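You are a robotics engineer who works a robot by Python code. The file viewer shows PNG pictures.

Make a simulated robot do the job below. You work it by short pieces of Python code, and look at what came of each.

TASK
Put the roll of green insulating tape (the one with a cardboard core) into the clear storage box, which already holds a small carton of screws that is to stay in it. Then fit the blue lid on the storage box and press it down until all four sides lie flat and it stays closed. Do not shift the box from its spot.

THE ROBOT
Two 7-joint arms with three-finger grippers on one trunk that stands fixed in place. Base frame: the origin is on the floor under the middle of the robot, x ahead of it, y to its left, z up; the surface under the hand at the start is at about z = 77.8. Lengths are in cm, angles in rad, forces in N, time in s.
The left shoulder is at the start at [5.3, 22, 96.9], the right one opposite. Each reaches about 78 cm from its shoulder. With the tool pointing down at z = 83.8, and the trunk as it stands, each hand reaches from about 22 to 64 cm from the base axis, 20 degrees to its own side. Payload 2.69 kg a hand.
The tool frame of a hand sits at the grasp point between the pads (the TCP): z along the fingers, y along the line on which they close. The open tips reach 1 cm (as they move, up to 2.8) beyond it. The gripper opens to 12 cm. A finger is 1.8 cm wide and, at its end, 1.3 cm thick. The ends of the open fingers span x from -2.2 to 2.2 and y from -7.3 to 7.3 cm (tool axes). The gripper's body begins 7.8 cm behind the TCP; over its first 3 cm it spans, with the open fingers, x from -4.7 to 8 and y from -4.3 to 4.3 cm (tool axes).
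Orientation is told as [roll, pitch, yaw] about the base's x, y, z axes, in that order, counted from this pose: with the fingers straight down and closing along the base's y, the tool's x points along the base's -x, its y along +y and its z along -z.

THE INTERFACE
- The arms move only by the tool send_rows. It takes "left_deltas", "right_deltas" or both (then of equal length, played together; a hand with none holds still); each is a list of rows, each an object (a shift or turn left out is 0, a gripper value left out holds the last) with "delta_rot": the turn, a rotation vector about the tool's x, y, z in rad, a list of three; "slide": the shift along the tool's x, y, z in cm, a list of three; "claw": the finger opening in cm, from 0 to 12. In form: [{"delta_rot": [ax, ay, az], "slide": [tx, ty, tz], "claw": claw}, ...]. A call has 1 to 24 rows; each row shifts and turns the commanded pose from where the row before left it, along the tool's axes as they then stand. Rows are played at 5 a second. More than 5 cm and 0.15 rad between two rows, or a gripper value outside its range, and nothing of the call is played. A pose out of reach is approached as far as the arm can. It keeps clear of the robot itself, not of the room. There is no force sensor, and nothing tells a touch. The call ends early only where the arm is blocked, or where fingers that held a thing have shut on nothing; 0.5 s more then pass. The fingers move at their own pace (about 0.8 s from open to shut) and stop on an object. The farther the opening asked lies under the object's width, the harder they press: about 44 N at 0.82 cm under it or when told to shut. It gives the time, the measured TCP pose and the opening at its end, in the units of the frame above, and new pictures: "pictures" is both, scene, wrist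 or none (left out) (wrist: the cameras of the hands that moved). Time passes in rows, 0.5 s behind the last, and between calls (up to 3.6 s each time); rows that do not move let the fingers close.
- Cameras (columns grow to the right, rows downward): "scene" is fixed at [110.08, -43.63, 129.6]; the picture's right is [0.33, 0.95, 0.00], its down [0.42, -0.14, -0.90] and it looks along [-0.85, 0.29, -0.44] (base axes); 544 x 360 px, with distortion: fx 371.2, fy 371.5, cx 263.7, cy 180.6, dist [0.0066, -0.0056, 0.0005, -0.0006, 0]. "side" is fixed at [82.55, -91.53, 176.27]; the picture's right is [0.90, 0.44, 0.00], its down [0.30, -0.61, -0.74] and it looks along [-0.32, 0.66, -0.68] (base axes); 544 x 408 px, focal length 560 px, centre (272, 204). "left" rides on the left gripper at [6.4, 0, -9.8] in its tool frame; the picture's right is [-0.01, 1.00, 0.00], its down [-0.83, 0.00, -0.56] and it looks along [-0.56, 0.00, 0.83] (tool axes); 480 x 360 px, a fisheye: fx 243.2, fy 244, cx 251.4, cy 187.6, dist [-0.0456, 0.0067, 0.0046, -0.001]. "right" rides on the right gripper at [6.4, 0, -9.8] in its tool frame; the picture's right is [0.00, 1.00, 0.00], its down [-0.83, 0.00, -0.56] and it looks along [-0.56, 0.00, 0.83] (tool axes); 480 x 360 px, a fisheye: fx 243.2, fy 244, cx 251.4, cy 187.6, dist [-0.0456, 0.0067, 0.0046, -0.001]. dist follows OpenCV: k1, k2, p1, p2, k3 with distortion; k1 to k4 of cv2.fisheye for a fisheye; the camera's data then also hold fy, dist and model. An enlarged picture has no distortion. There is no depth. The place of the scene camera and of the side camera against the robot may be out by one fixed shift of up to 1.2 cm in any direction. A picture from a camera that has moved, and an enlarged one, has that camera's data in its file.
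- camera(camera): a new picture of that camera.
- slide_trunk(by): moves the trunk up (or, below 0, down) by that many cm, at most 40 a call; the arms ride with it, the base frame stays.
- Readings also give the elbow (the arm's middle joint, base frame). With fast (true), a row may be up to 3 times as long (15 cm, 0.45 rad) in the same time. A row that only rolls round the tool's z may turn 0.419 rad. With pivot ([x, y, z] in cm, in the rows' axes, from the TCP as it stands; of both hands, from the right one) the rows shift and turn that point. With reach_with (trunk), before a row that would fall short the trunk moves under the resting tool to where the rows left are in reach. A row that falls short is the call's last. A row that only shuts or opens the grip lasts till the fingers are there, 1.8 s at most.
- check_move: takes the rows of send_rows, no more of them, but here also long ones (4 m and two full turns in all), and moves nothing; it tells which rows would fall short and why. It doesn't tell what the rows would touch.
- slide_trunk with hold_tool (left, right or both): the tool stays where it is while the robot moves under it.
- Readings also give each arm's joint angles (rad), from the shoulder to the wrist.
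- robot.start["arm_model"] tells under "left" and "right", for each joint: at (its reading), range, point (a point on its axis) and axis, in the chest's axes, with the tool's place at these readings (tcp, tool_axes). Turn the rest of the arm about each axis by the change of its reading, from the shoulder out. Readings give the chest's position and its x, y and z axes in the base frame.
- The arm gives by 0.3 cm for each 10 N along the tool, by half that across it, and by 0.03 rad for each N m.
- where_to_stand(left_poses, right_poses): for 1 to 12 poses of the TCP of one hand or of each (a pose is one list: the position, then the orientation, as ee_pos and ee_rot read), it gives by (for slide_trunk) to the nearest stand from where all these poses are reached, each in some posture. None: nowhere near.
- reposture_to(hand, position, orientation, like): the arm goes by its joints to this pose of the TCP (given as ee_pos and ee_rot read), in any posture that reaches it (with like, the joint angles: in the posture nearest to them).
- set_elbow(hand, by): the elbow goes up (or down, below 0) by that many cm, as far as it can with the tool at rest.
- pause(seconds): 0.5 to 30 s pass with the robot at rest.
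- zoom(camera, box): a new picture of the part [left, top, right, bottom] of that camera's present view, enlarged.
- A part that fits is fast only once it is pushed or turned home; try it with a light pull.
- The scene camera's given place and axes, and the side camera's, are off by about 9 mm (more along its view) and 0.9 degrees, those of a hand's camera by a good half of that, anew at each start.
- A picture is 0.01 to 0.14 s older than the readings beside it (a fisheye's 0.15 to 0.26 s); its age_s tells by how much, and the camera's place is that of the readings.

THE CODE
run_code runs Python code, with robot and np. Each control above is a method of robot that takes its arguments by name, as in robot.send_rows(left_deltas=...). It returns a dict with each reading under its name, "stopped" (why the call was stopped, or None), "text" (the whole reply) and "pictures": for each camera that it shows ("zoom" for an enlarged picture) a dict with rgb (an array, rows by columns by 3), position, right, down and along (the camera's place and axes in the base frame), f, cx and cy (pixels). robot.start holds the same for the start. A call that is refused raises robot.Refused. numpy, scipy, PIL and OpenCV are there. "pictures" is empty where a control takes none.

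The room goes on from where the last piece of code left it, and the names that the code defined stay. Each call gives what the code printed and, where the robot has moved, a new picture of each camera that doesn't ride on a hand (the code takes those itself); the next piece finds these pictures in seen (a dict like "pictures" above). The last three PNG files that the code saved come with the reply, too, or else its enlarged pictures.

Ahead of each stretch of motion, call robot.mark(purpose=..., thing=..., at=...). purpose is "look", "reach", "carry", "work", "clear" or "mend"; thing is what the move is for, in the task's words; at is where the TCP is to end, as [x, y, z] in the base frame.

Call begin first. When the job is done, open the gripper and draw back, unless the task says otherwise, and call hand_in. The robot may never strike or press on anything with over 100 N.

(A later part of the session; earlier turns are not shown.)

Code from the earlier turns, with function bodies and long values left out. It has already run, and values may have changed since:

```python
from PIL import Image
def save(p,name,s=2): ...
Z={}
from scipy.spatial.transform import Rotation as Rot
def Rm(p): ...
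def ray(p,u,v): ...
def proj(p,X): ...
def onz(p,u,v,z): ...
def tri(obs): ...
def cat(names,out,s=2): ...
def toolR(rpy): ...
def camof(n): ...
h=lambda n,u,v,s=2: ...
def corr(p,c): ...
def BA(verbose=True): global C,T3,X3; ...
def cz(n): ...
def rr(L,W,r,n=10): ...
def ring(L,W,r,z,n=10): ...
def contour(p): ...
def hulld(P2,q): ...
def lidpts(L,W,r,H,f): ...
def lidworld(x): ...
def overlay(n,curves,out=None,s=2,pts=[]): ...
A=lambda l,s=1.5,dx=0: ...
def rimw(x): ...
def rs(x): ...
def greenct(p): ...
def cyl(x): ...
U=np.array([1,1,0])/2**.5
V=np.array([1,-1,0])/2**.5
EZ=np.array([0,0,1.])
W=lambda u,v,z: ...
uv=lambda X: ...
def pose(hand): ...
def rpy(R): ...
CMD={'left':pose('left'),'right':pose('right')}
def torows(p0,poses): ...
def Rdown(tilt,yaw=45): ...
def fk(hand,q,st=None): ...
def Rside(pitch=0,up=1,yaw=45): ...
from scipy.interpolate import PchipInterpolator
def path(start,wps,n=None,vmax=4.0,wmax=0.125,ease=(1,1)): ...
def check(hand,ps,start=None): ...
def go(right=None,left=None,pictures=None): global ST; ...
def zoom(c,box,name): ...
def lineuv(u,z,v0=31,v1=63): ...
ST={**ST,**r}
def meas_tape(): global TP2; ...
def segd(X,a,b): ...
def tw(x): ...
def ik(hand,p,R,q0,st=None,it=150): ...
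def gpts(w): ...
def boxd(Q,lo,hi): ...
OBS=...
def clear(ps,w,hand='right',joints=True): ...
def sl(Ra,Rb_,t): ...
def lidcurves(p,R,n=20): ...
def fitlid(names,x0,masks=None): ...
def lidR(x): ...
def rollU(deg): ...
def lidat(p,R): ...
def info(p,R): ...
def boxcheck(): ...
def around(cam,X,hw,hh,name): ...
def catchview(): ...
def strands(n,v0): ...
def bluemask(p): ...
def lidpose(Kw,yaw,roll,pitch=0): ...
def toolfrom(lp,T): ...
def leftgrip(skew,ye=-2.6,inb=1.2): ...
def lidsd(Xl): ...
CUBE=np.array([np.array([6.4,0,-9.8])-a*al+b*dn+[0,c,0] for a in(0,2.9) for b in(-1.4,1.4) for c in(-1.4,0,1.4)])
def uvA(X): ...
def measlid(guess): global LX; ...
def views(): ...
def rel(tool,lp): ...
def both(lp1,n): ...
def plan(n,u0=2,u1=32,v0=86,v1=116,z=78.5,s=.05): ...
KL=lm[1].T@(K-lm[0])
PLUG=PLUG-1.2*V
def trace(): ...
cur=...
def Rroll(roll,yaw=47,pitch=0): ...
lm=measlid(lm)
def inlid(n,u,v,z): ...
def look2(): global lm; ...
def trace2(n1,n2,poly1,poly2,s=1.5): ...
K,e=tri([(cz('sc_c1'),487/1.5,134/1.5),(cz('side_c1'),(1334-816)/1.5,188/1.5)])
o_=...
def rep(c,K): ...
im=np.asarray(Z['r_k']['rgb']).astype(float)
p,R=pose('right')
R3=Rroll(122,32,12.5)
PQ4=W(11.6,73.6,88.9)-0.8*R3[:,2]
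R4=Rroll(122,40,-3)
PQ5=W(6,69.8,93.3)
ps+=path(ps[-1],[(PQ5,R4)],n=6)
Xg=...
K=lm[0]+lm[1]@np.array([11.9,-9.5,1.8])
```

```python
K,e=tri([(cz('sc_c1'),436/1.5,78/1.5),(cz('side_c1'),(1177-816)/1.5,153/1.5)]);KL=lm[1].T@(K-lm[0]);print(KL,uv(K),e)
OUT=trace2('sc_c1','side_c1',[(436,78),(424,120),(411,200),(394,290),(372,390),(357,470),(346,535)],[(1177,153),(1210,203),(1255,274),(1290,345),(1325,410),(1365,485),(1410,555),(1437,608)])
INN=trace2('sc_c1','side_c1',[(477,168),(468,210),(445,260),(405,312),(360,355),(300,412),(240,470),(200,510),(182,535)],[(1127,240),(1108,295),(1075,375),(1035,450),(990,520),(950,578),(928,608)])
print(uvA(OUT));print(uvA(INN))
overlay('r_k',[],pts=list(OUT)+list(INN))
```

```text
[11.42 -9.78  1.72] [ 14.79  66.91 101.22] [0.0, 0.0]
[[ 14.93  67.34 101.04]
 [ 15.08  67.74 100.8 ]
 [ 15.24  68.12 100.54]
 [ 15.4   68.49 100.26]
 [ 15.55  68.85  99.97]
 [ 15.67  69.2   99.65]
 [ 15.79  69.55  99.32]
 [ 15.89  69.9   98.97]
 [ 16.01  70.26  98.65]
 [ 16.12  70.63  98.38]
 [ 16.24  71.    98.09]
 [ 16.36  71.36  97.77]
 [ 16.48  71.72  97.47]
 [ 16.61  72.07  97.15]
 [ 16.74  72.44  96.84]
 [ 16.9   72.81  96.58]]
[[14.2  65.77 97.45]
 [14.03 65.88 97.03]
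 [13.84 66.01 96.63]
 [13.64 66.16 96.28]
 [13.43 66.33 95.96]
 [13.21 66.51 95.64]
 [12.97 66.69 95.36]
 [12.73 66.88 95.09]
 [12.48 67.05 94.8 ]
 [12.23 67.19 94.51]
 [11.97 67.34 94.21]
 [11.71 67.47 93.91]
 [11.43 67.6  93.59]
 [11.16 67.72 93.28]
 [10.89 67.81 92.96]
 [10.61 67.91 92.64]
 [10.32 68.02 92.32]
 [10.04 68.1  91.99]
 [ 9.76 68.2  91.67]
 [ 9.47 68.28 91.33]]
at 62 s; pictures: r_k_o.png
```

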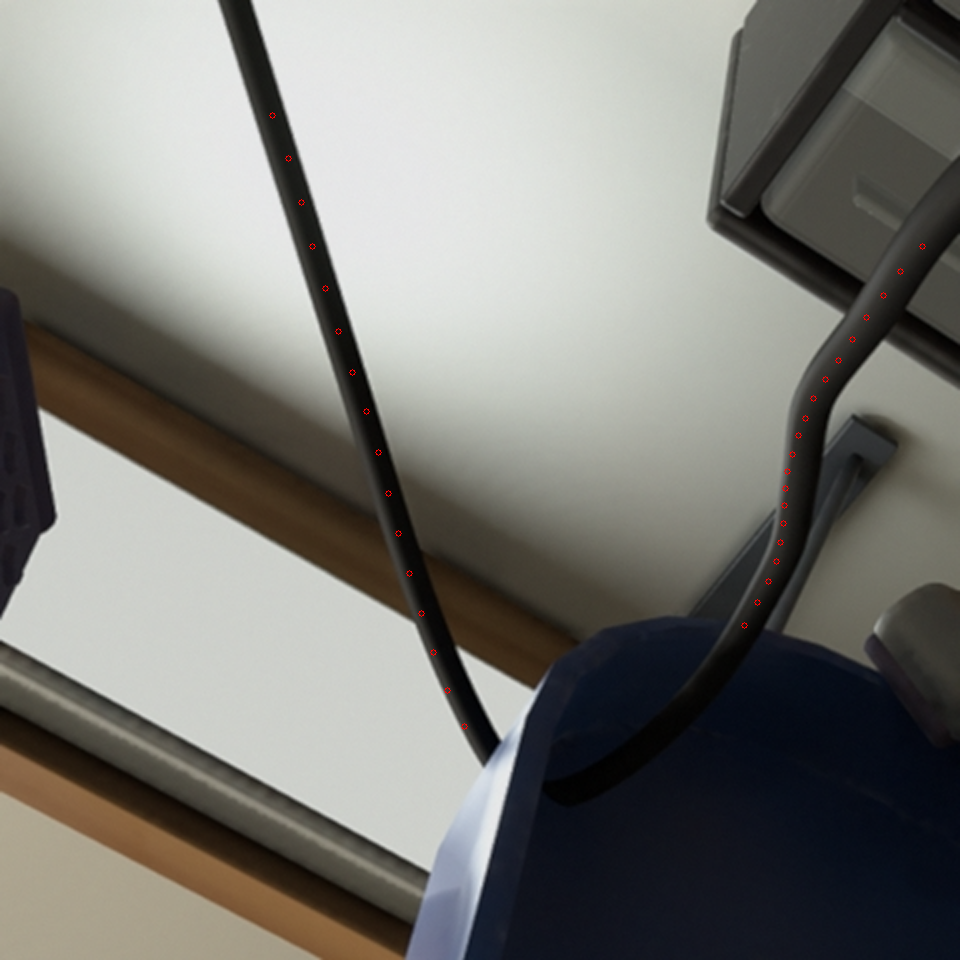

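```python
def boxs(lo,hi,n=5):
    g_=np.stack(np.meshgrid(*[np.linspace(a,b,n) for a,b in zip(lo,hi)]),-1).reshape(-1,3);return g_
def gdense(w):
    e=1+np.sqrt(5.9**2-(w/2-1.7)**2)-4.04
    L=[boxs((-2.2,w/2,e-4.7),(2.2,w/2+1.3,e)),boxs((-.9,-w/2-1.3,e-4.7),(.9,-w/2,e)),boxs((-2.3,w/2+.4,e-5.8),(2.3,w/2+2.1,e-4.4),3),boxs((-1,-w/2-2.2,e-5.8),(1,-w/2-.4,e-4.4),3),
       boxs((-2.5,-4.3,-13.6),(2.5,4.3,-7.9),7),boxs((-4.7,-1.7,-12.3),(-2.4,1.7,-8.5)),CUBE]
    a=np.arange(16)*np.pi/8
    for z,r_ in[(-15,3.3),(-17,3.5),(-19,4),(-22,4.2),(-24,3.7)]:L.append(np.c_[r_*np.cos(a),r_*np.sin(a),np.full(16,z)])
    return np.vstack(L)
def lclr(p,R,w,l=None):
    l=l or lm;return lidsd((gdense(w)@R.T+p-l[0])@l[1]).min()
for yaw,pit,roll,i in[(53,-15,137,9),(52,-18,137,9),(54,-13,137,10),(50,-20,135,9)]:
    RF=Rroll(roll,yaw,pit);PF=OUT[i]-RF@np.array([0,-.5,1.6])
    PS=PF+RF@np.array([0,2.3,-1.0])
    q,e=ik('right',PF,RF,np.array(ST['right_joint angles']))
    print(yaw,pit,roll,uv(PF),'clr',lclr(PF,RF,.4).round(1),lclr(PS,RF,10).round(1),lclr(PS-4*RF[:,2],RF,10).round(1),q,e.round(2))
    print(((INN-PS)@RF)[:17:2].T)
```

```text
53 -15 137 [14.64 70.49 97.61] clr 1.0 1.4 2.4 [ 2.11  0.98  1.07  0.68  0.7  -1.36 -2.7 ] 0.0
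[[-3.32 -2.71 -2.16 -1.63 -1.15 -0.7  -0.26  0.15  0.56]
 [ 1.09  1.46  1.68  1.8   1.9   2.07  2.27  2.52  2.78]
 [ 1.17  0.59 -0.02 -0.67 -1.33 -2.01 -2.72 -3.43 -4.17]]
52 -18 137 [14.68 70.46 97.54] clr 1.3 2.0 3.1 [ 2.09  0.99  1.08  0.72  0.76 -1.35 -2.75] 0.0
[[-3.37 -2.78 -2.25 -1.74 -1.27 -0.83 -0.41 -0.02  0.37]
 [ 1.    1.34  1.53  1.63  1.7   1.83  2.    2.21  2.44]
 [ 1.06  0.44 -0.19 -0.85 -1.53 -2.23 -2.96 -3.69 -4.45]]
54 -13 137 [14.73 70.89 97.37] clr 1.4 1.6 2.5 [ 2.09  0.92  1.07  0.55  0.68 -1.42 -2.64] 0.0
[[-3.77 -3.15 -2.6  -2.06 -1.57 -1.11 -0.66 -0.25  0.18]
 [ 1.2   1.59  1.83  1.98  2.1   2.29  2.51  2.79  3.07]
 [ 1.29  0.72  0.13 -0.5  -1.16 -1.83 -2.52 -3.22 -3.94]]
50 -20 135 [14.72 70.4  97.5 ] clr 1.3 2.2 3.5 [ 2.09  1.03  1.09  0.81  0.8  -1.29 -2.79] 0.0
[[-3.28 -2.68 -2.15 -1.63 -1.17 -0.73 -0.3   0.09  0.49]
 [ 1.    1.3   1.44  1.5   1.52  1.61  1.73  1.91  2.09]
 [ 0.88  0.24 -0.4  -1.06 -1.74 -2.45 -3.18 -3.93 -4.69]]
at 62 s; pictures: none, as the robot has not moved
```

```python
RF=Rroll(137,52,-18);PF=OUT[9]-RF@np.array([0,-.4,1.7]);PS=PF+RF@np.array([0,2.0,-1.5])
ps=path(CMD['right'],[(PS,RF)],n=6,ease=(1,0))
for b in ps:b[2]=8
for t,w in[(.2,6.6),(.45,5),(.7,3.5),(.9,2.2),(1,1.4),(1,1.4)]:ps.append([PS+(PF-PS)*t,RF,w])
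print([lclr(b[0],b[1],max(b[2],min(8,b[2]+3))).round(1) for b in ps]);check('right',ps)
robot.mark(purpose='mend',thing='meter lead caught on the blue lid',at=[float(a) for a in PF])
r=go(ps)
def look3():
    global lm
    lm=measlid(lm);print('left grip',ST['left_grip_width'],'left tip in lid',lm[1].T@(pose('left')[0]+2.83*pose('left')[1][:,2]-lm[0]))
    Z['r14']=robot.camera(camera='right')['pictures']['right'];Z['l14']=robot.camera(camera='left')['pictures']['left'];cat(['r14','l14'],'b.png',1.6)
    K=lm[0]+lm[1]@KL
    around('scene',K-3*EZ+2*V-2*U,54,36,'sc_c1');around('side',K-3*EZ+2*V-2*U,48,36,'side_c1');cat(['sc_c1','side_c1'],'a.png',1.5)
    p,R=pose('right');around('right',p-R[:,0],60,60,'r_k');save(Z['r_k'],'c.png',2)
look3()
```

```text
[np.float64(1.3), np.float64(1.3), np.float64(1.5), np.float64(1.6), np.float64(1.7), np.float64(1.9), np.float64(1.7), np.float64(1.5), np.float64(1.4), np.float64(1.4), np.float64(1.4), np.float64(1.4)]
12 rows; max step 1.6 0.081
every row is in reach
right t 64.6 uvz [14.41 70.48 97.69] err [-0.17 -0.06  0.11] [-0.51 -0.33 -0.45] grip 1.35 q [2.087, 1.0, 1.107, 0.721, 0.738, -1.34, -2.752] elbow [22.94, -45.3, 97.1]
lid uvz [ 3.81 57.9  98.47] yaw,roll,pitch [47.5  -3.86 -1.65] res 0.38
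left grip 2.37 left tip in lid [13.42 -4.49  1.13]
at 65 s; pictures: scene, side, b.png, a.png, c.png
```

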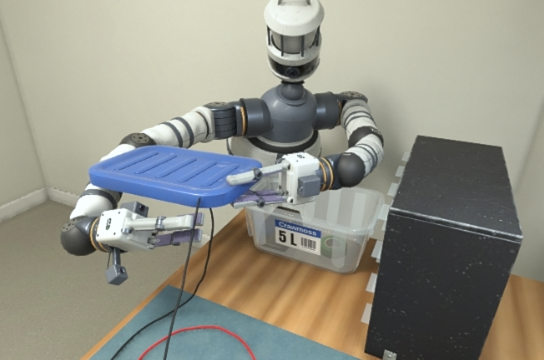

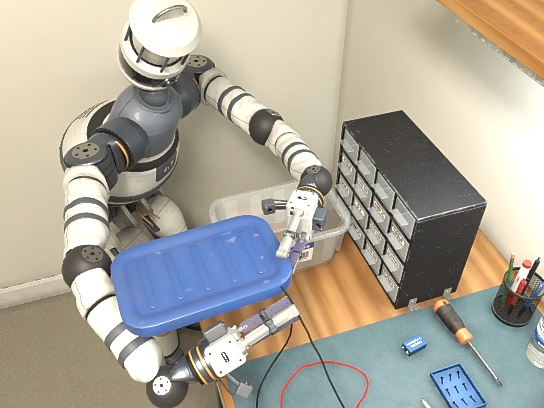

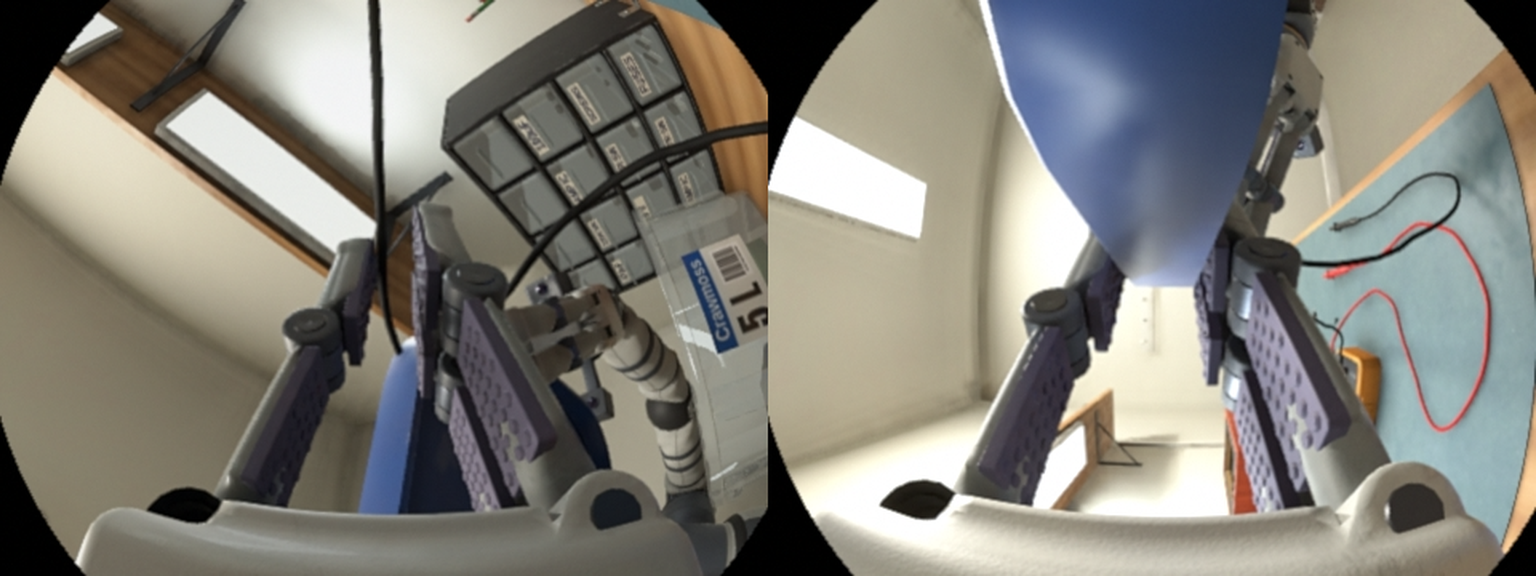

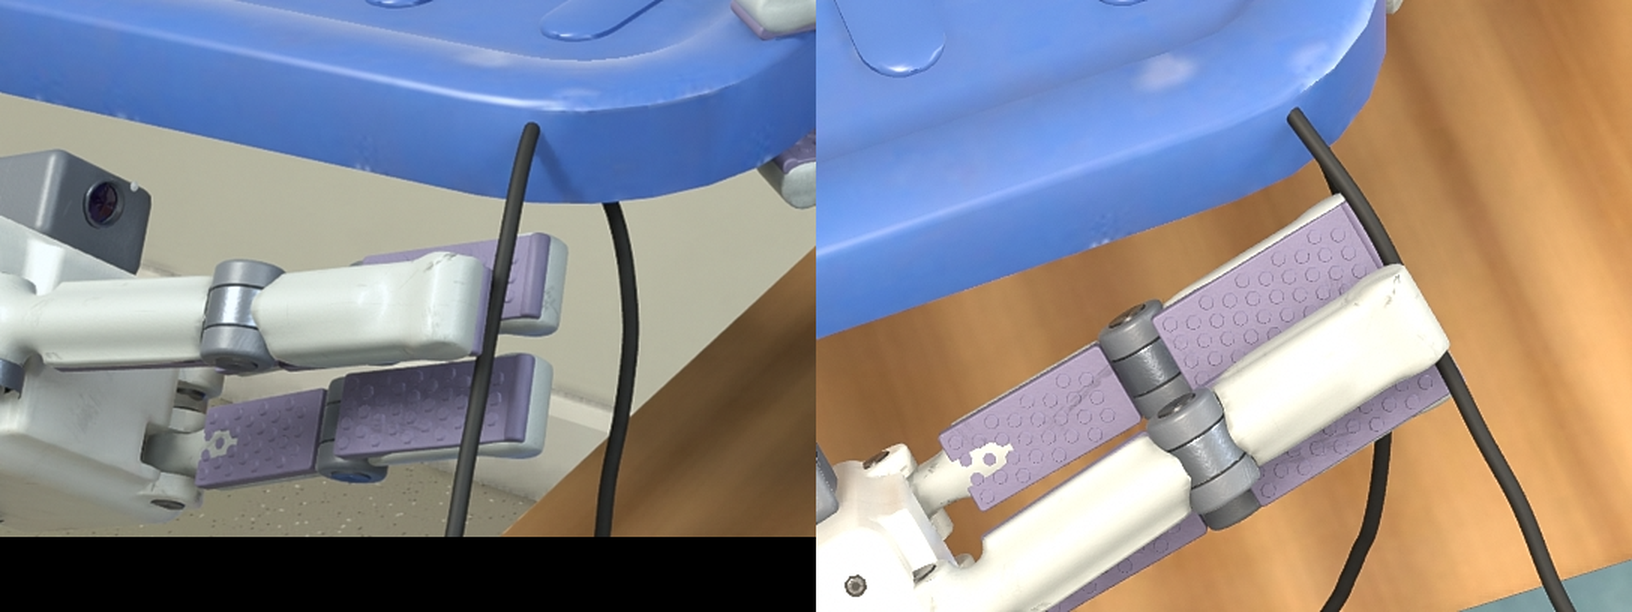

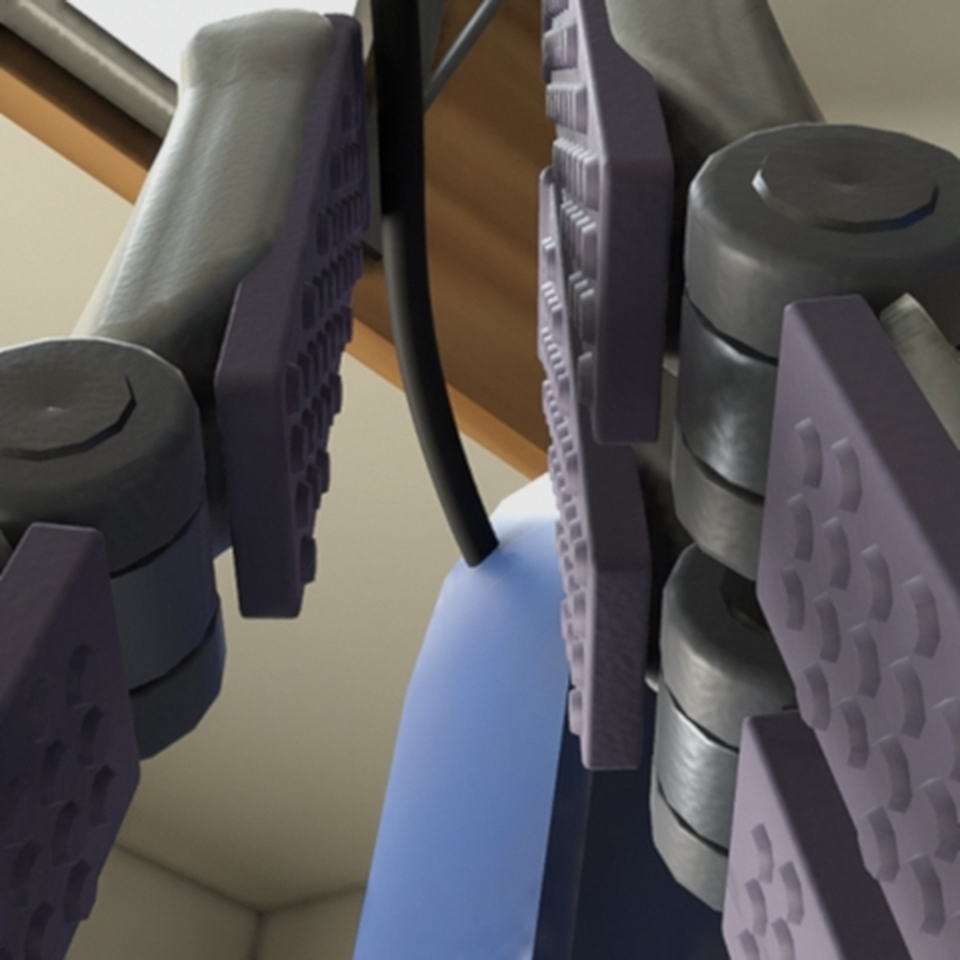

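```python
print(r['text'])
print(uv(pose('left')[0]),uv(CMD['left'][0]))
K=lm[0]+lm[1]@KL
around('scene',K-8*EZ+2*V,80,53,'sc_c1');around('side',K-9*EZ+3*V,70,53,'side_c1');cat(['sc_c1','side_c1'],'a.png',1.5)
zoom('right',[290,40,480,230],'r_k');save(Z['r_k'],'c.png',2)
zoom('scene',[50,80,420,290],'sc_w');save(Z['sc_w'],'b.png',2)
```

```text
t: 64.6
left_ee_pos: [55.52, -28.56, 100.17]
left_ee_rot: [-1.612, -0.035, 0.14]
left_grip_width: 2.37
left_joint angles: [1.941, -0.307, 2.04, 0.565, -0.651, -0.637, 0.211]
left_elbow: [32.0, 10.75, 95.75]
right_ee_pos: [60.03, -39.65, 97.69]
right_ee_rot: [-1.981, -0.697, 2.746]
right_grip_width: 1.35
right_joint angles: [2.087, 1.0, 1.107, 0.721, 0.738, -1.34, -2.752]
right_elbow: [22.94, -45.3, 97.1]
right joints allow a turn about the tool's z of: [5.76, -0.175]
trunk travel left (down, up): [-34.2, 9.6]
chest position: [3.43, -0.02, 97.96]
chest axes: [[0.8938, 0.0, -0.4485], [0.0, 1.0, 0.0001], [0.4485, -0.0001, 0.8938]]
[ 19.06  59.45 100.17] [ 18.33  59.26 100.15]
at 65 s; pictures: a.png, c.png, b.png
```

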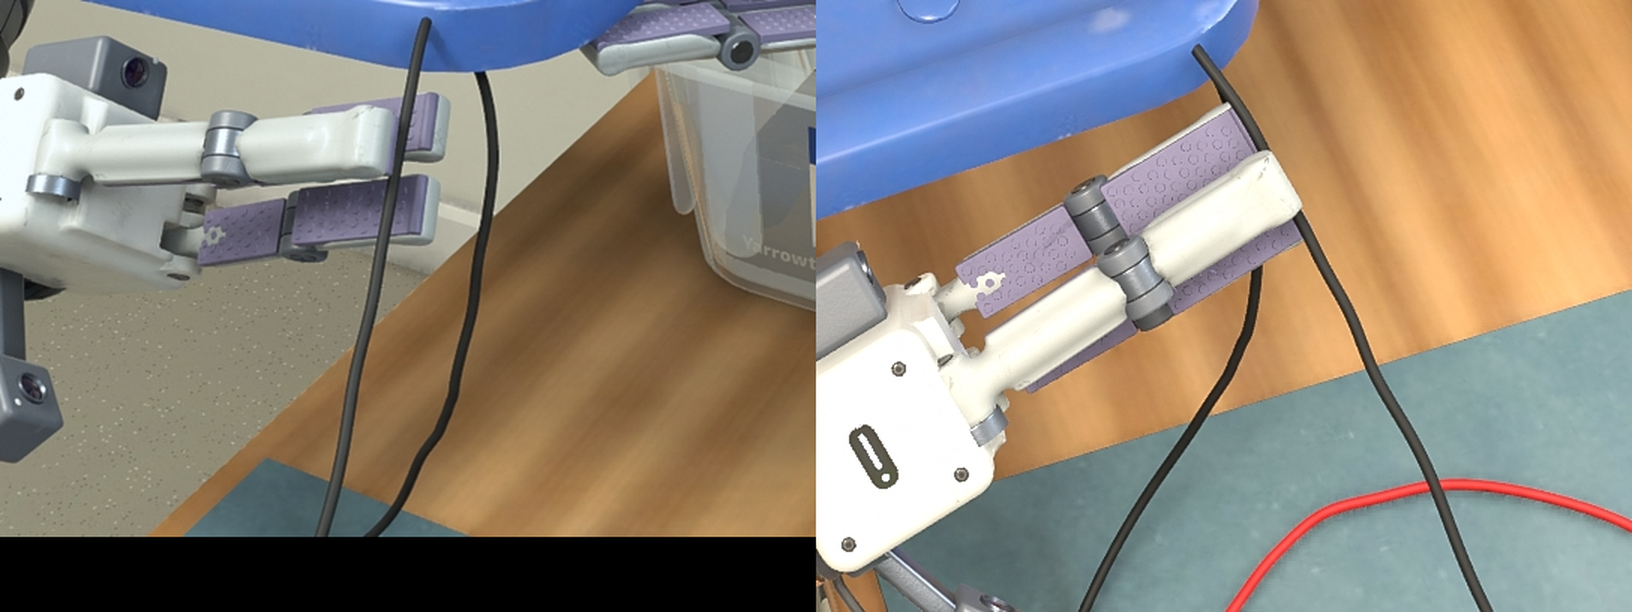

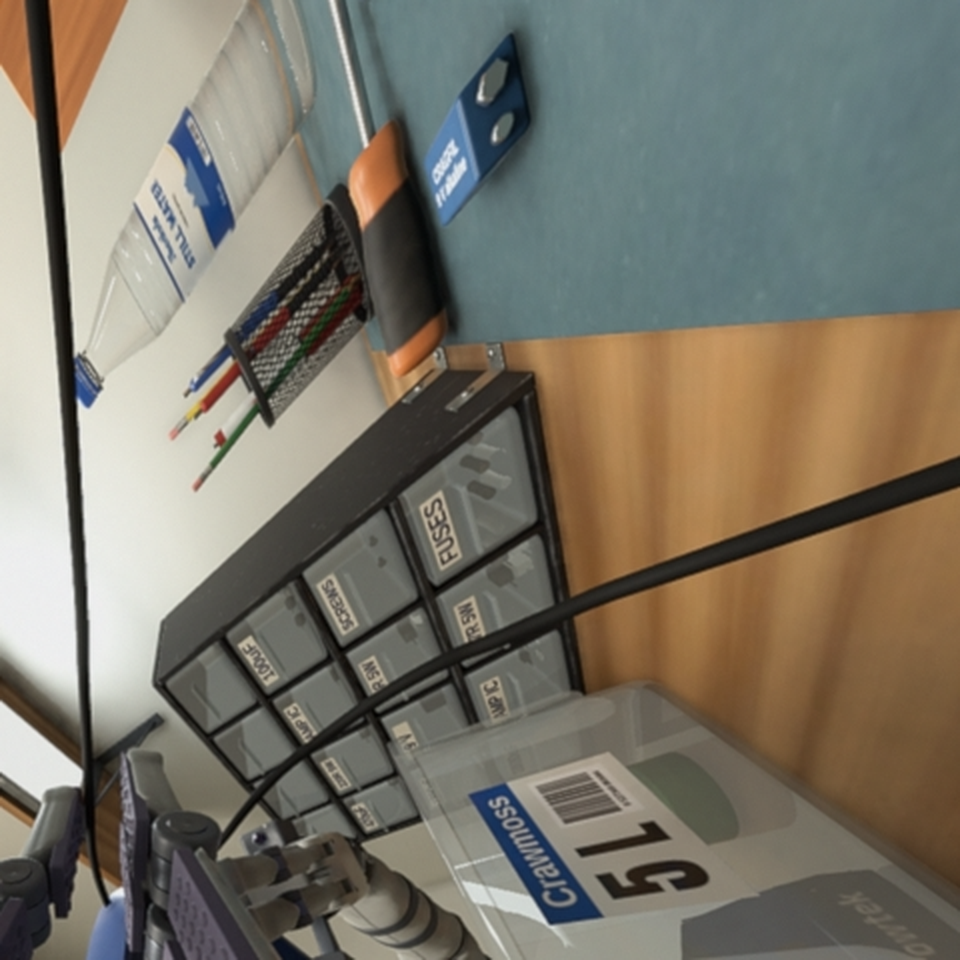

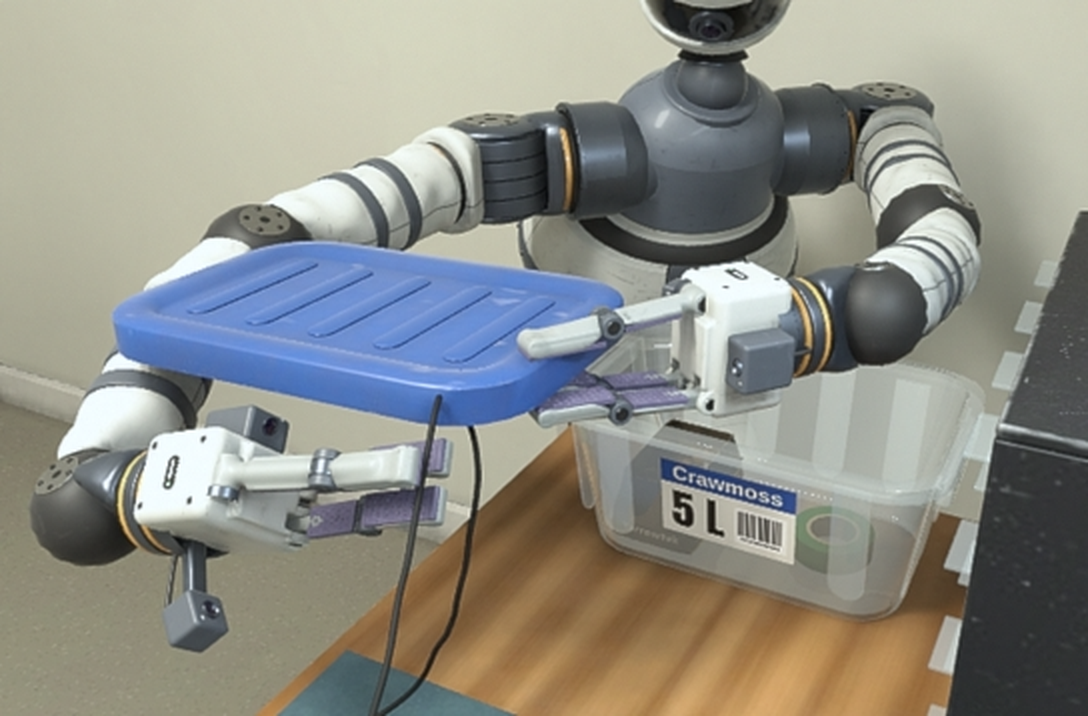

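```python
def armclr(q,l=None):
    l=l or lm;J=fk('right',q)[2];X=np.vstack([np.linspace(J[1],J[3],15),np.linspace(J[3],J[4],6),np.linspace(J[4],J[5],12)]);return lidsd((X-l[0])@l[1]).min()
print('arm axis to lid',armclr(np.array(ST['right_joint angles'])))
lm0=(lm[0]-(pose('left')[0]-CMD['left'][0]),lm[1])
def trace3(n1,n2,poly1,poly2,s1,s2):
    def dens(p,s):
        p=np.array(p,float)/s;d=np.r_[0,np.cumsum(np.linalg.norm(np.diff(p,axis=0),axis=1))];return PchipInterpolator(d,p)(np.linspace(0,d[-1],300))
    a=dens(poly1,s1);b=dens(poly2,s2);c1,c2=cz(n1),cz(n2);D=np.array([ray(c1,*x)[1] for x in a]);pts=[]
    for x in b[::20]:
        o,d=ray(c2,*x);f=D@np.cross(d,c1['position']-o);k=np.flatnonzero(f[:-1]*f[1:]<0)
        if len(k):pts.append(tri([(c2,*x),(c1,*a[k[0]])])[0])
    return np.array(pts)
INN=trace3('r_k','sc_c1',[(222,838),(265,785),(330,733),(400,686),(480,645),(560,612),(680,566),(820,517),(958,470)],[(481,73),(490,120),(492,165),(484,230),(474,290),(462,350),(452,400),(437,440),(418,465),(400,505),(372,535)],2,1.5)
print(uvA(INN))
for yaw,pit,roll,i in[(45,-18,135,10),(43,-18,132,10),(46,-22,135,9),(40,-20,132,9),(42,-24,132,9)]:
    RF=Rroll(roll,yaw,pit);PF=OUT[i]-RF@np.array([0,-.5,1.0]);PS=PF+RF@np.array([0,3,0])
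    q,e=ik('right',PF,RF,np.array(ST['right_joint angles']));q2,e2=ik('right',PS,RF,q)
    print(yaw,pit,roll,uv(PF),'clr',lclr(PF,RF,.4,lm0).round(1),lclr(PS,RF,11,lm0).round(1),'arm',armclr(q,lm0).round(1),armclr(q2,lm0).round(1),q,e.round(2),'table',boxd(uvA(gdense(11)@RF.T+PS),*OBS['table']).round(1))
    print(((INN-PS)@RF)[:9].T)
```

```text
arm axis to lid 3.8337703153546516
[[17.3  66.62 96.08]
 [17.44 67.12 95.17]
 [17.49 67.59 94.27]
 [17.5  68.   93.3 ]
 [17.44 68.35 92.25]
 [17.33 68.67 91.14]
 [17.2  68.96 90.02]
 [16.99 69.16 88.78]
 [16.57 69.29 87.41]
 [15.9  69.48 86.15]
 [15.18 69.54 84.67]]
45 -18 135 [15.4  70.65 97.44] clr 0.8 2.0 arm 3.9 5.1 [ 2.13  1.1   1.12  0.97  0.77 -1.11 -2.86] 0.0 table 6.8
[[-1.51 -0.52  0.43  1.38  2.32  3.26  4.2   5.12  6.04]
 [ 1.18  1.47  1.76  2.12  2.56  3.06  3.58  4.22  4.96]
 [ 1.38  1.23  1.    0.71  0.33 -0.11 -0.58 -1.16 -1.99]]
43 -18 132 [15.41 70.6  97.46] clr 0.6 1.8 arm 4.1 5.2 [ 2.15  1.13  1.12  1.04  0.79 -1.05 -2.85] 0.0 table 6.6
[[-1.33 -0.32  0.65  1.62  2.58  3.56  4.53  5.49  6.45]
 [ 1.24  1.49  1.73  2.05  2.44  2.89  3.36  3.95  4.63]
 [ 1.24  1.11  0.89  0.61  0.25 -0.19 -0.65 -1.23 -2.05]]
46 -22 135 [15.32 70.29 97.68] clr 1.0 2.4 arm 4.5 5.9 [ 2.08  1.08  1.15  0.95  0.83 -1.17 -2.89] 0.0 table 6.5
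[[-0.98  0.    0.94  1.87  2.79  3.71  4.61  5.5   6.37]
 [ 1.15  1.43  1.7   2.05  2.47  2.94  3.44  4.05  4.76]
 [ 1.29  1.07  0.77  0.41 -0.04 -0.56 -1.11 -1.77 -2.68]]
40 -20 132 [15.33 70.19 97.72] clr 0.0 1.8 arm 4.6 7.0 [ 2.13  1.18  1.15  1.16  0.85 -0.97 -2.96] 0.0 table 6.6
[[-0.92  0.08  1.04  2.01  2.97  3.94  4.9   5.86  6.82]
 [ 1.17  1.43  1.68  1.99  2.38  2.81  3.27  3.84  4.49]
 [ 0.99  0.85  0.62  0.34 -0.05 -0.5  -0.99 -1.59 -2.45]]
42 -24 132 [15.37 70.22 97.67] clr 0.8 2.5 arm 5.1 7.8 [ 2.06  1.13  1.18  1.07  0.9  -1.08 -2.97] 0.01 table 6.1
[[-0.87  0.13  1.08  2.02  2.96  3.9   4.83  5.74  6.65]
 [ 1.18  1.43  1.65  1.95  2.31  2.72  3.16  3.7   4.32]
 [ 0.95  0.73  0.43  0.06 -0.4  -0.94 -1.5  -2.18 -3.12]]
at 65 s; pictures: none, as the robot has not moved
```

```python
K=lm[0]+lm[1]@KL
Rt=Rot.from_rotvec(np.radians(5)*lm[1][:,1]).as_matrix()
lp=(K+Rt@(lm[0]-K),Rt@lm[1]);plm=pose('left');pl=(K+Rt@(plm[0]-K),Rt@plm[1])
q,e=ik('left',*pl,np.array(ST['left_joint angles']));J=fk('left',q)[2];print('left',q,uv(J[3]),uv(J[5]),boxd(uvA(gdense(2.3)@pl[1].T+pl[0]),*OBS['box']),boxd(uvA(np.linspace(J[3],J[5],20)),*OBS['box']))
RF=Rroll(133,44,-15);O1=OUT[10]+0.6*U+0.05*V-0.15*EZ;PF=O1-RF@np.array([0,-.5,1.2]);PS=PF+RF@np.array([0,2.4,0.2])
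PB_=PS-3.8*RF[:,2]
psR=path(CMD['right'],[(CMD['right'][0]-2.6*CMD['right'][1][:,2],Rroll(135,47,-16)),(PB_,RF)],n=7,ease=(1,0))
for b in psR[3:]:b[2]=9
psR+=[[PB_,RF,9]]+path((PB_,RF),[(PS,RF)],n=4)
psL=path(CMD['left'],[pl],n=5);psL+=[psL[-1]]*(len(psR)-5)
q=np.array(ST['right_joint angles'])
for b in psR:q,e=ik('right',b[0],b[1],q)
print(q,e,'arm',armclr(q,lp),'hand',lclr(PS,RF,9,lp),lclr(PF,RF,.4,lp),armclr(ik('right',PF,RF,q)[0],lp))
t=robot.check_move(left_deltas=torows(CMD['left'],psL),right_deltas=torows(CMD['right'],psR))['text'];print(t)
if t.startswith('every'):
    robot.mark(purpose='mend',thing='meter lead caught on the blue lid',at=[float(a) for a in PS])
    r=go(psR,psL);lm=lp;look3()
```

```text
left [ 1.9  -0.32  2.09  0.56 -0.62 -0.64  0.18] [30.05 15.22 94.72] [32.25 41.99 97.72] 2.4414160892183645 5.33397581660932
[ 2.16  1.15  1.1   1.14  0.76 -0.99 -2.9 ] 0.002513266652421021 arm 6.560780040644294 hand 1.8895312674084228 1.0012753538677137 5.67268525524269
every row is in reach
right t 67.5 uvz [16.4  68.87 95.93] err [-0.02 -0.05  0.16] [-0.14 -0.22 -0.31] grip 8.99 q [2.161, 1.159, 1.103, 1.145, 0.759, -0.984, -2.904] elbow [19.48, -47.77, 97.47]
left t 67.5 uvz [ 19.06  59.55 100.  ] err [0.06 0.07 0.16] [-0.05 -0.31 -0.01] grip 2.37 q [1.901, -0.325, 2.087, 0.545, -0.611, -0.644, 0.173] elbow [32.02, 10.59, 94.93]
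lid uvz [ 3.7  57.95 99.39] yaw,roll,pitch [47.25 -4.17  2.87] res 0.37
left grip 2.37 left tip in lid [13.44 -4.48  1.25]
at 68 s; pictures: scene, side, b.png, a.png, c.png
```

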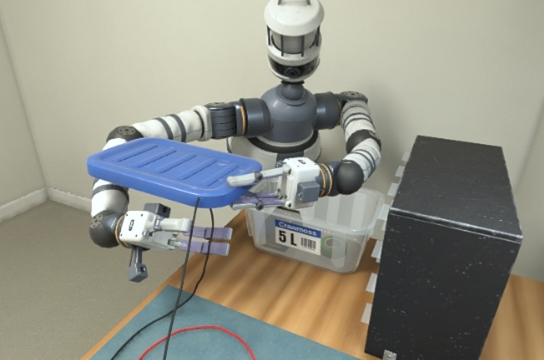

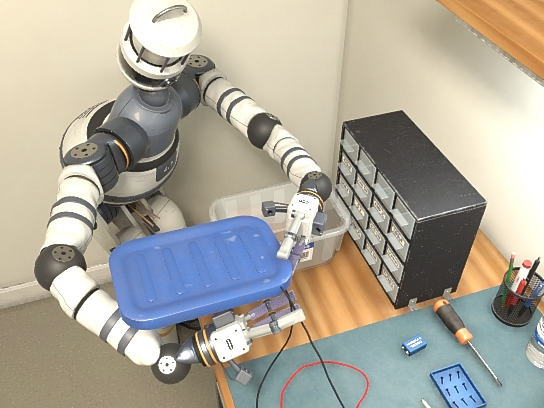

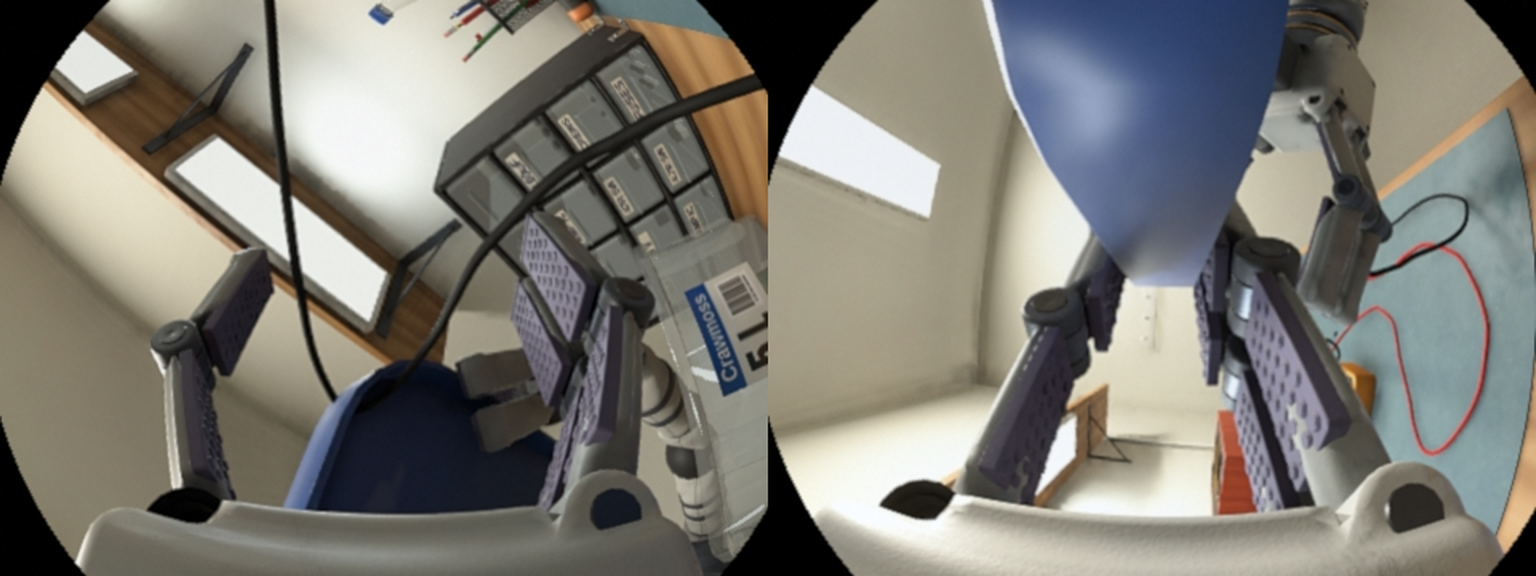

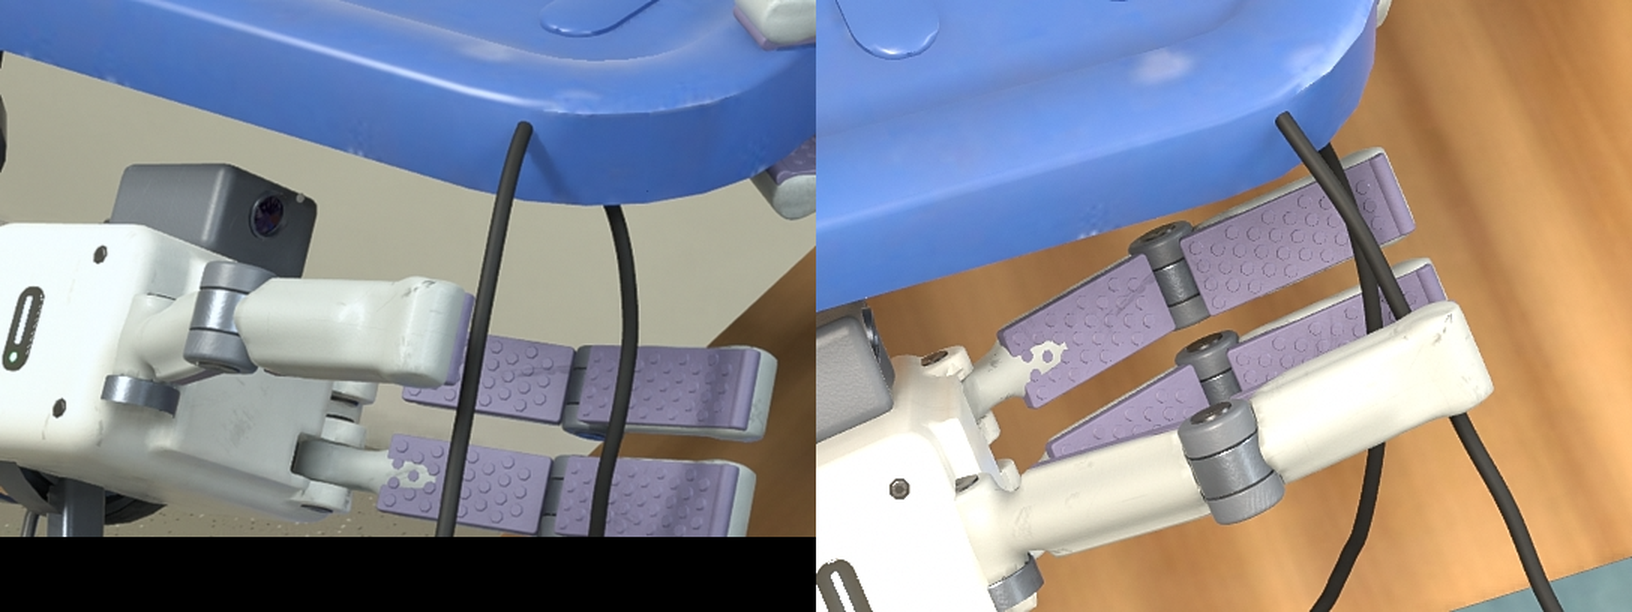

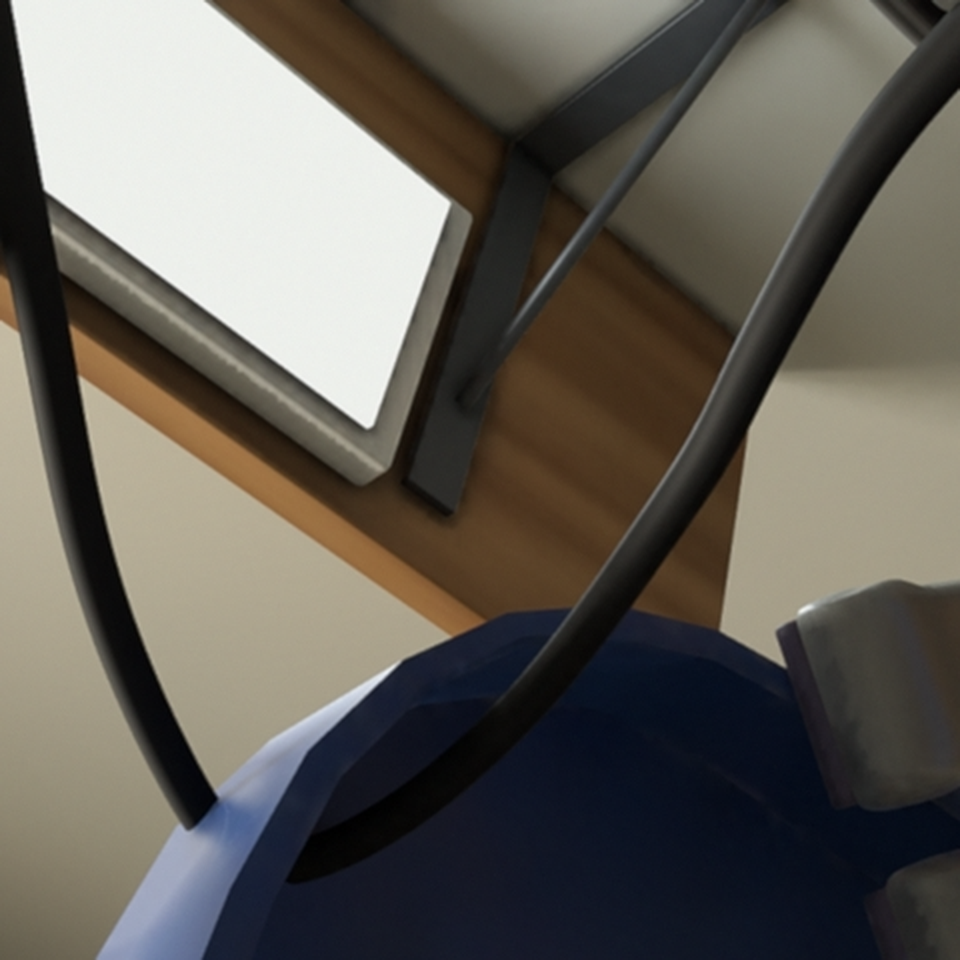

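```python
PF=PF+0.6*RF[:,2]
ps=[[PS+(PF-PS)*t,RF,w] for t,w in[(.15,7.4),(.4,5.6),(.65,3.8),(.88,2.2),(1,1.3),(1,0)]]
robot.mark(purpose='mend',thing='meter lead caught on the blue lid',at=[float(a) for a in PF])
r=go(ps);look3()
```

```text
right t 69.6 uvz [16.31 70.56 97.65] err [-0.05 -0.11  0.2 ] [-0.36 -0.28 -0.15] grip 0.14 q [2.185, 1.107, 1.094, 1.019, 0.73, -1.03, -2.813] elbow [20.71, -47.02, 98.17]
lid uvz [ 3.65 58.08 99.5 ] yaw,roll,pitch [47.55 -3.98  3.17] res 0.37
left grip 2.37 left tip in lid [13.5  -4.54  1.2 ]
at 70 s; pictures: scene, side, b.png, a.png, c.png
```

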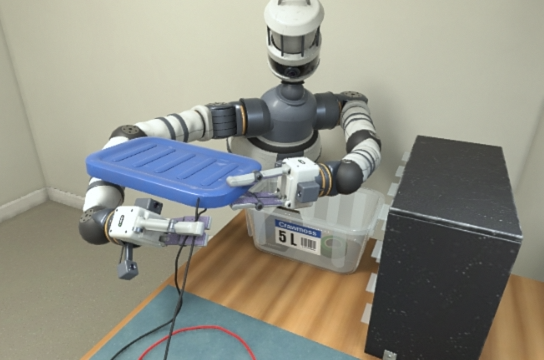

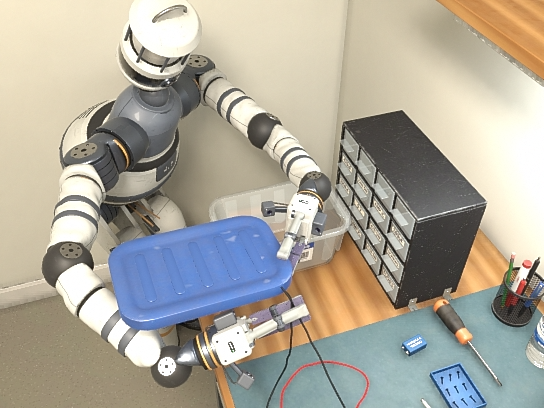

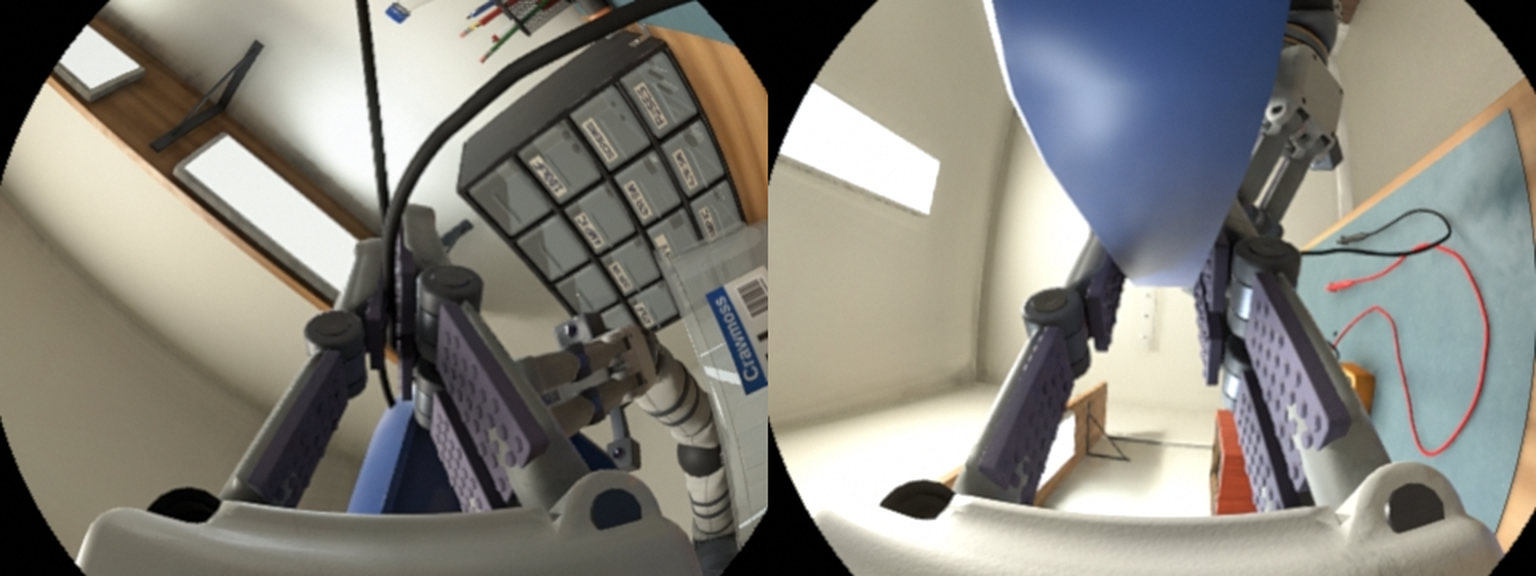

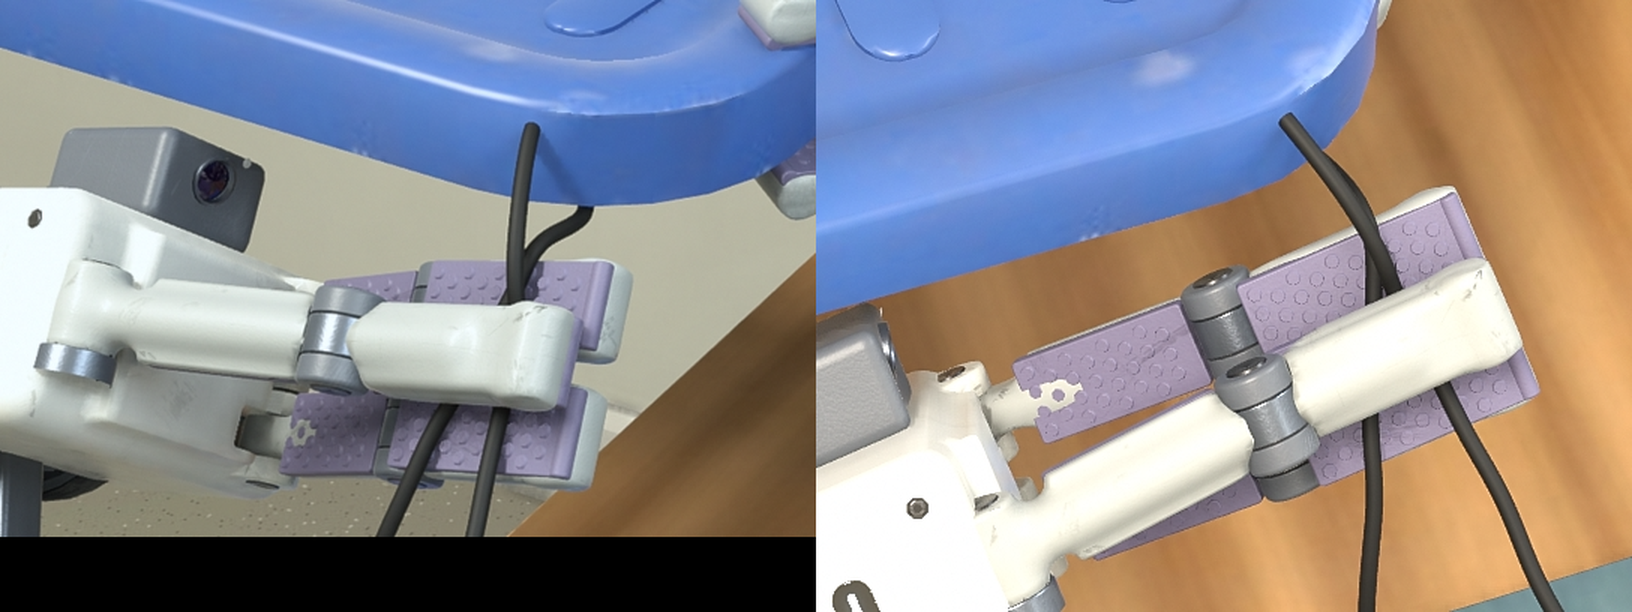

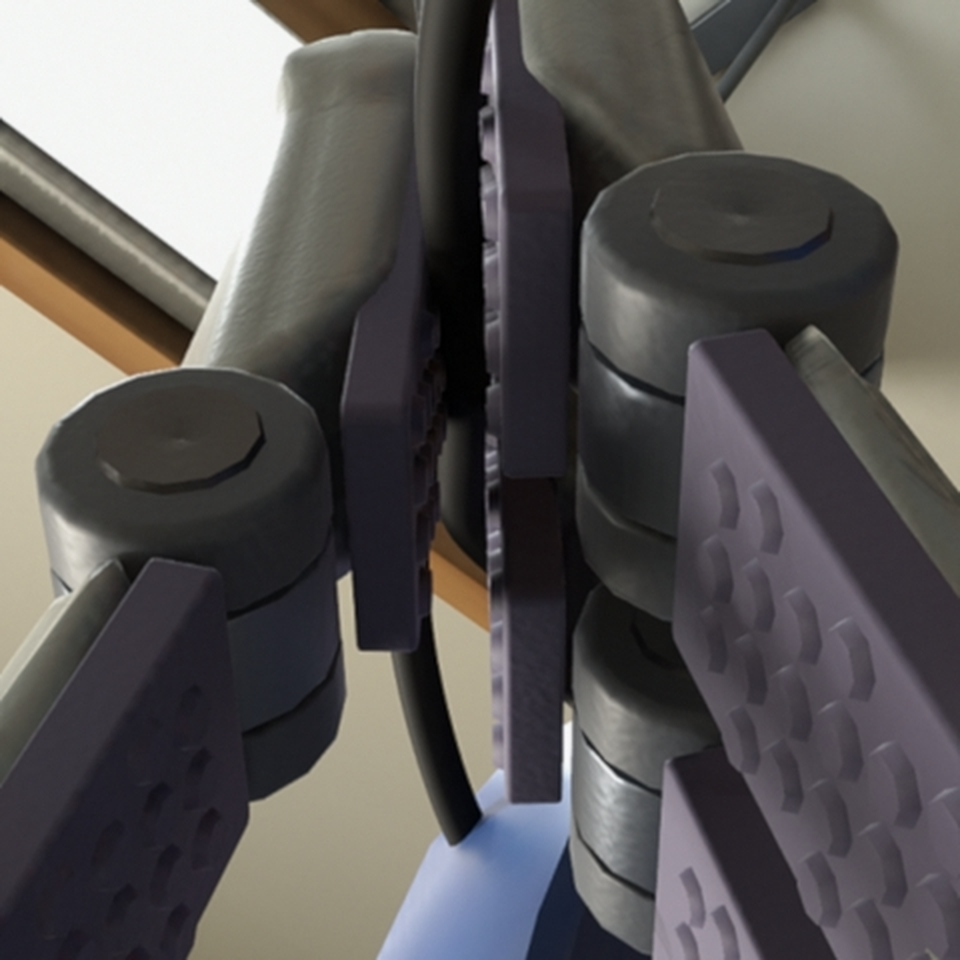

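```python
R5=Rroll(140,41,-15);P5=W(14.8,72.6,97.9)-0.4*R5[:,2]
PL5=(CMD['left'][0]-0.7*V,CMD['left'][1]);l5=(lm[0]-0.7*V,lm[1])
q,e=ik('right',P5,R5,np.array(ST['right_joint angles']));print(q,e,armclr(q,l5),lclr(P5,R5,.4,l5))
psR=path(CMD['right'],[(P5,R5)],n=8);psL=path(CMD['left'],[PL5],n=8)
t=robot.check_move(left_deltas=torows(CMD['left'],psL),right_deltas=torows(CMD['right'],psR))['text'];print(t)
if t.startswith('every') and armclr(q,l5)>4.5 and lclr(P5,R5,.4,l5)>.6:
    robot.mark(purpose='mend',thing='meter lead caught on the blue lid',at=[float(a) for a in P5])
    r=go(psR,psL);lm=l5;look3()
```

```text
[ 2.17  1.12  1.11  0.96  0.72 -1.04 -2.91] 0.0015854078721255467 5.900969657521635 1.9329111897244458
every row is in reach
right t 71.7 uvz [14.54 72.14 98.09] err [ 0.12 -0.43  0.29] [-0.63 -0.6   0.33] grip 0.14 q [2.18, 1.126, 1.11, 0.977, 0.712, -1.033, -2.918] elbow [20.19, -47.33, 97.95]
left t 71.7 uvz [18.87 59.08 99.95] err [-0.13  0.3   0.11] [0.33 0.27 0.49] grip 2.37 q [1.888, -0.278, 2.047, 0.653, -0.625, -0.579, 0.236] elbow [32.58, 11.73, 94.41]
lid uvz [ 3.14 60.69 98.83] yaw,roll,pitch [58.63 -2.89  0.4 ] res 0.39
left grip 2.37 left tip in lid [13.49 -4.01  1.26]
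at 72 s; pictures: scene, side, b.png, a.png, c.png
```

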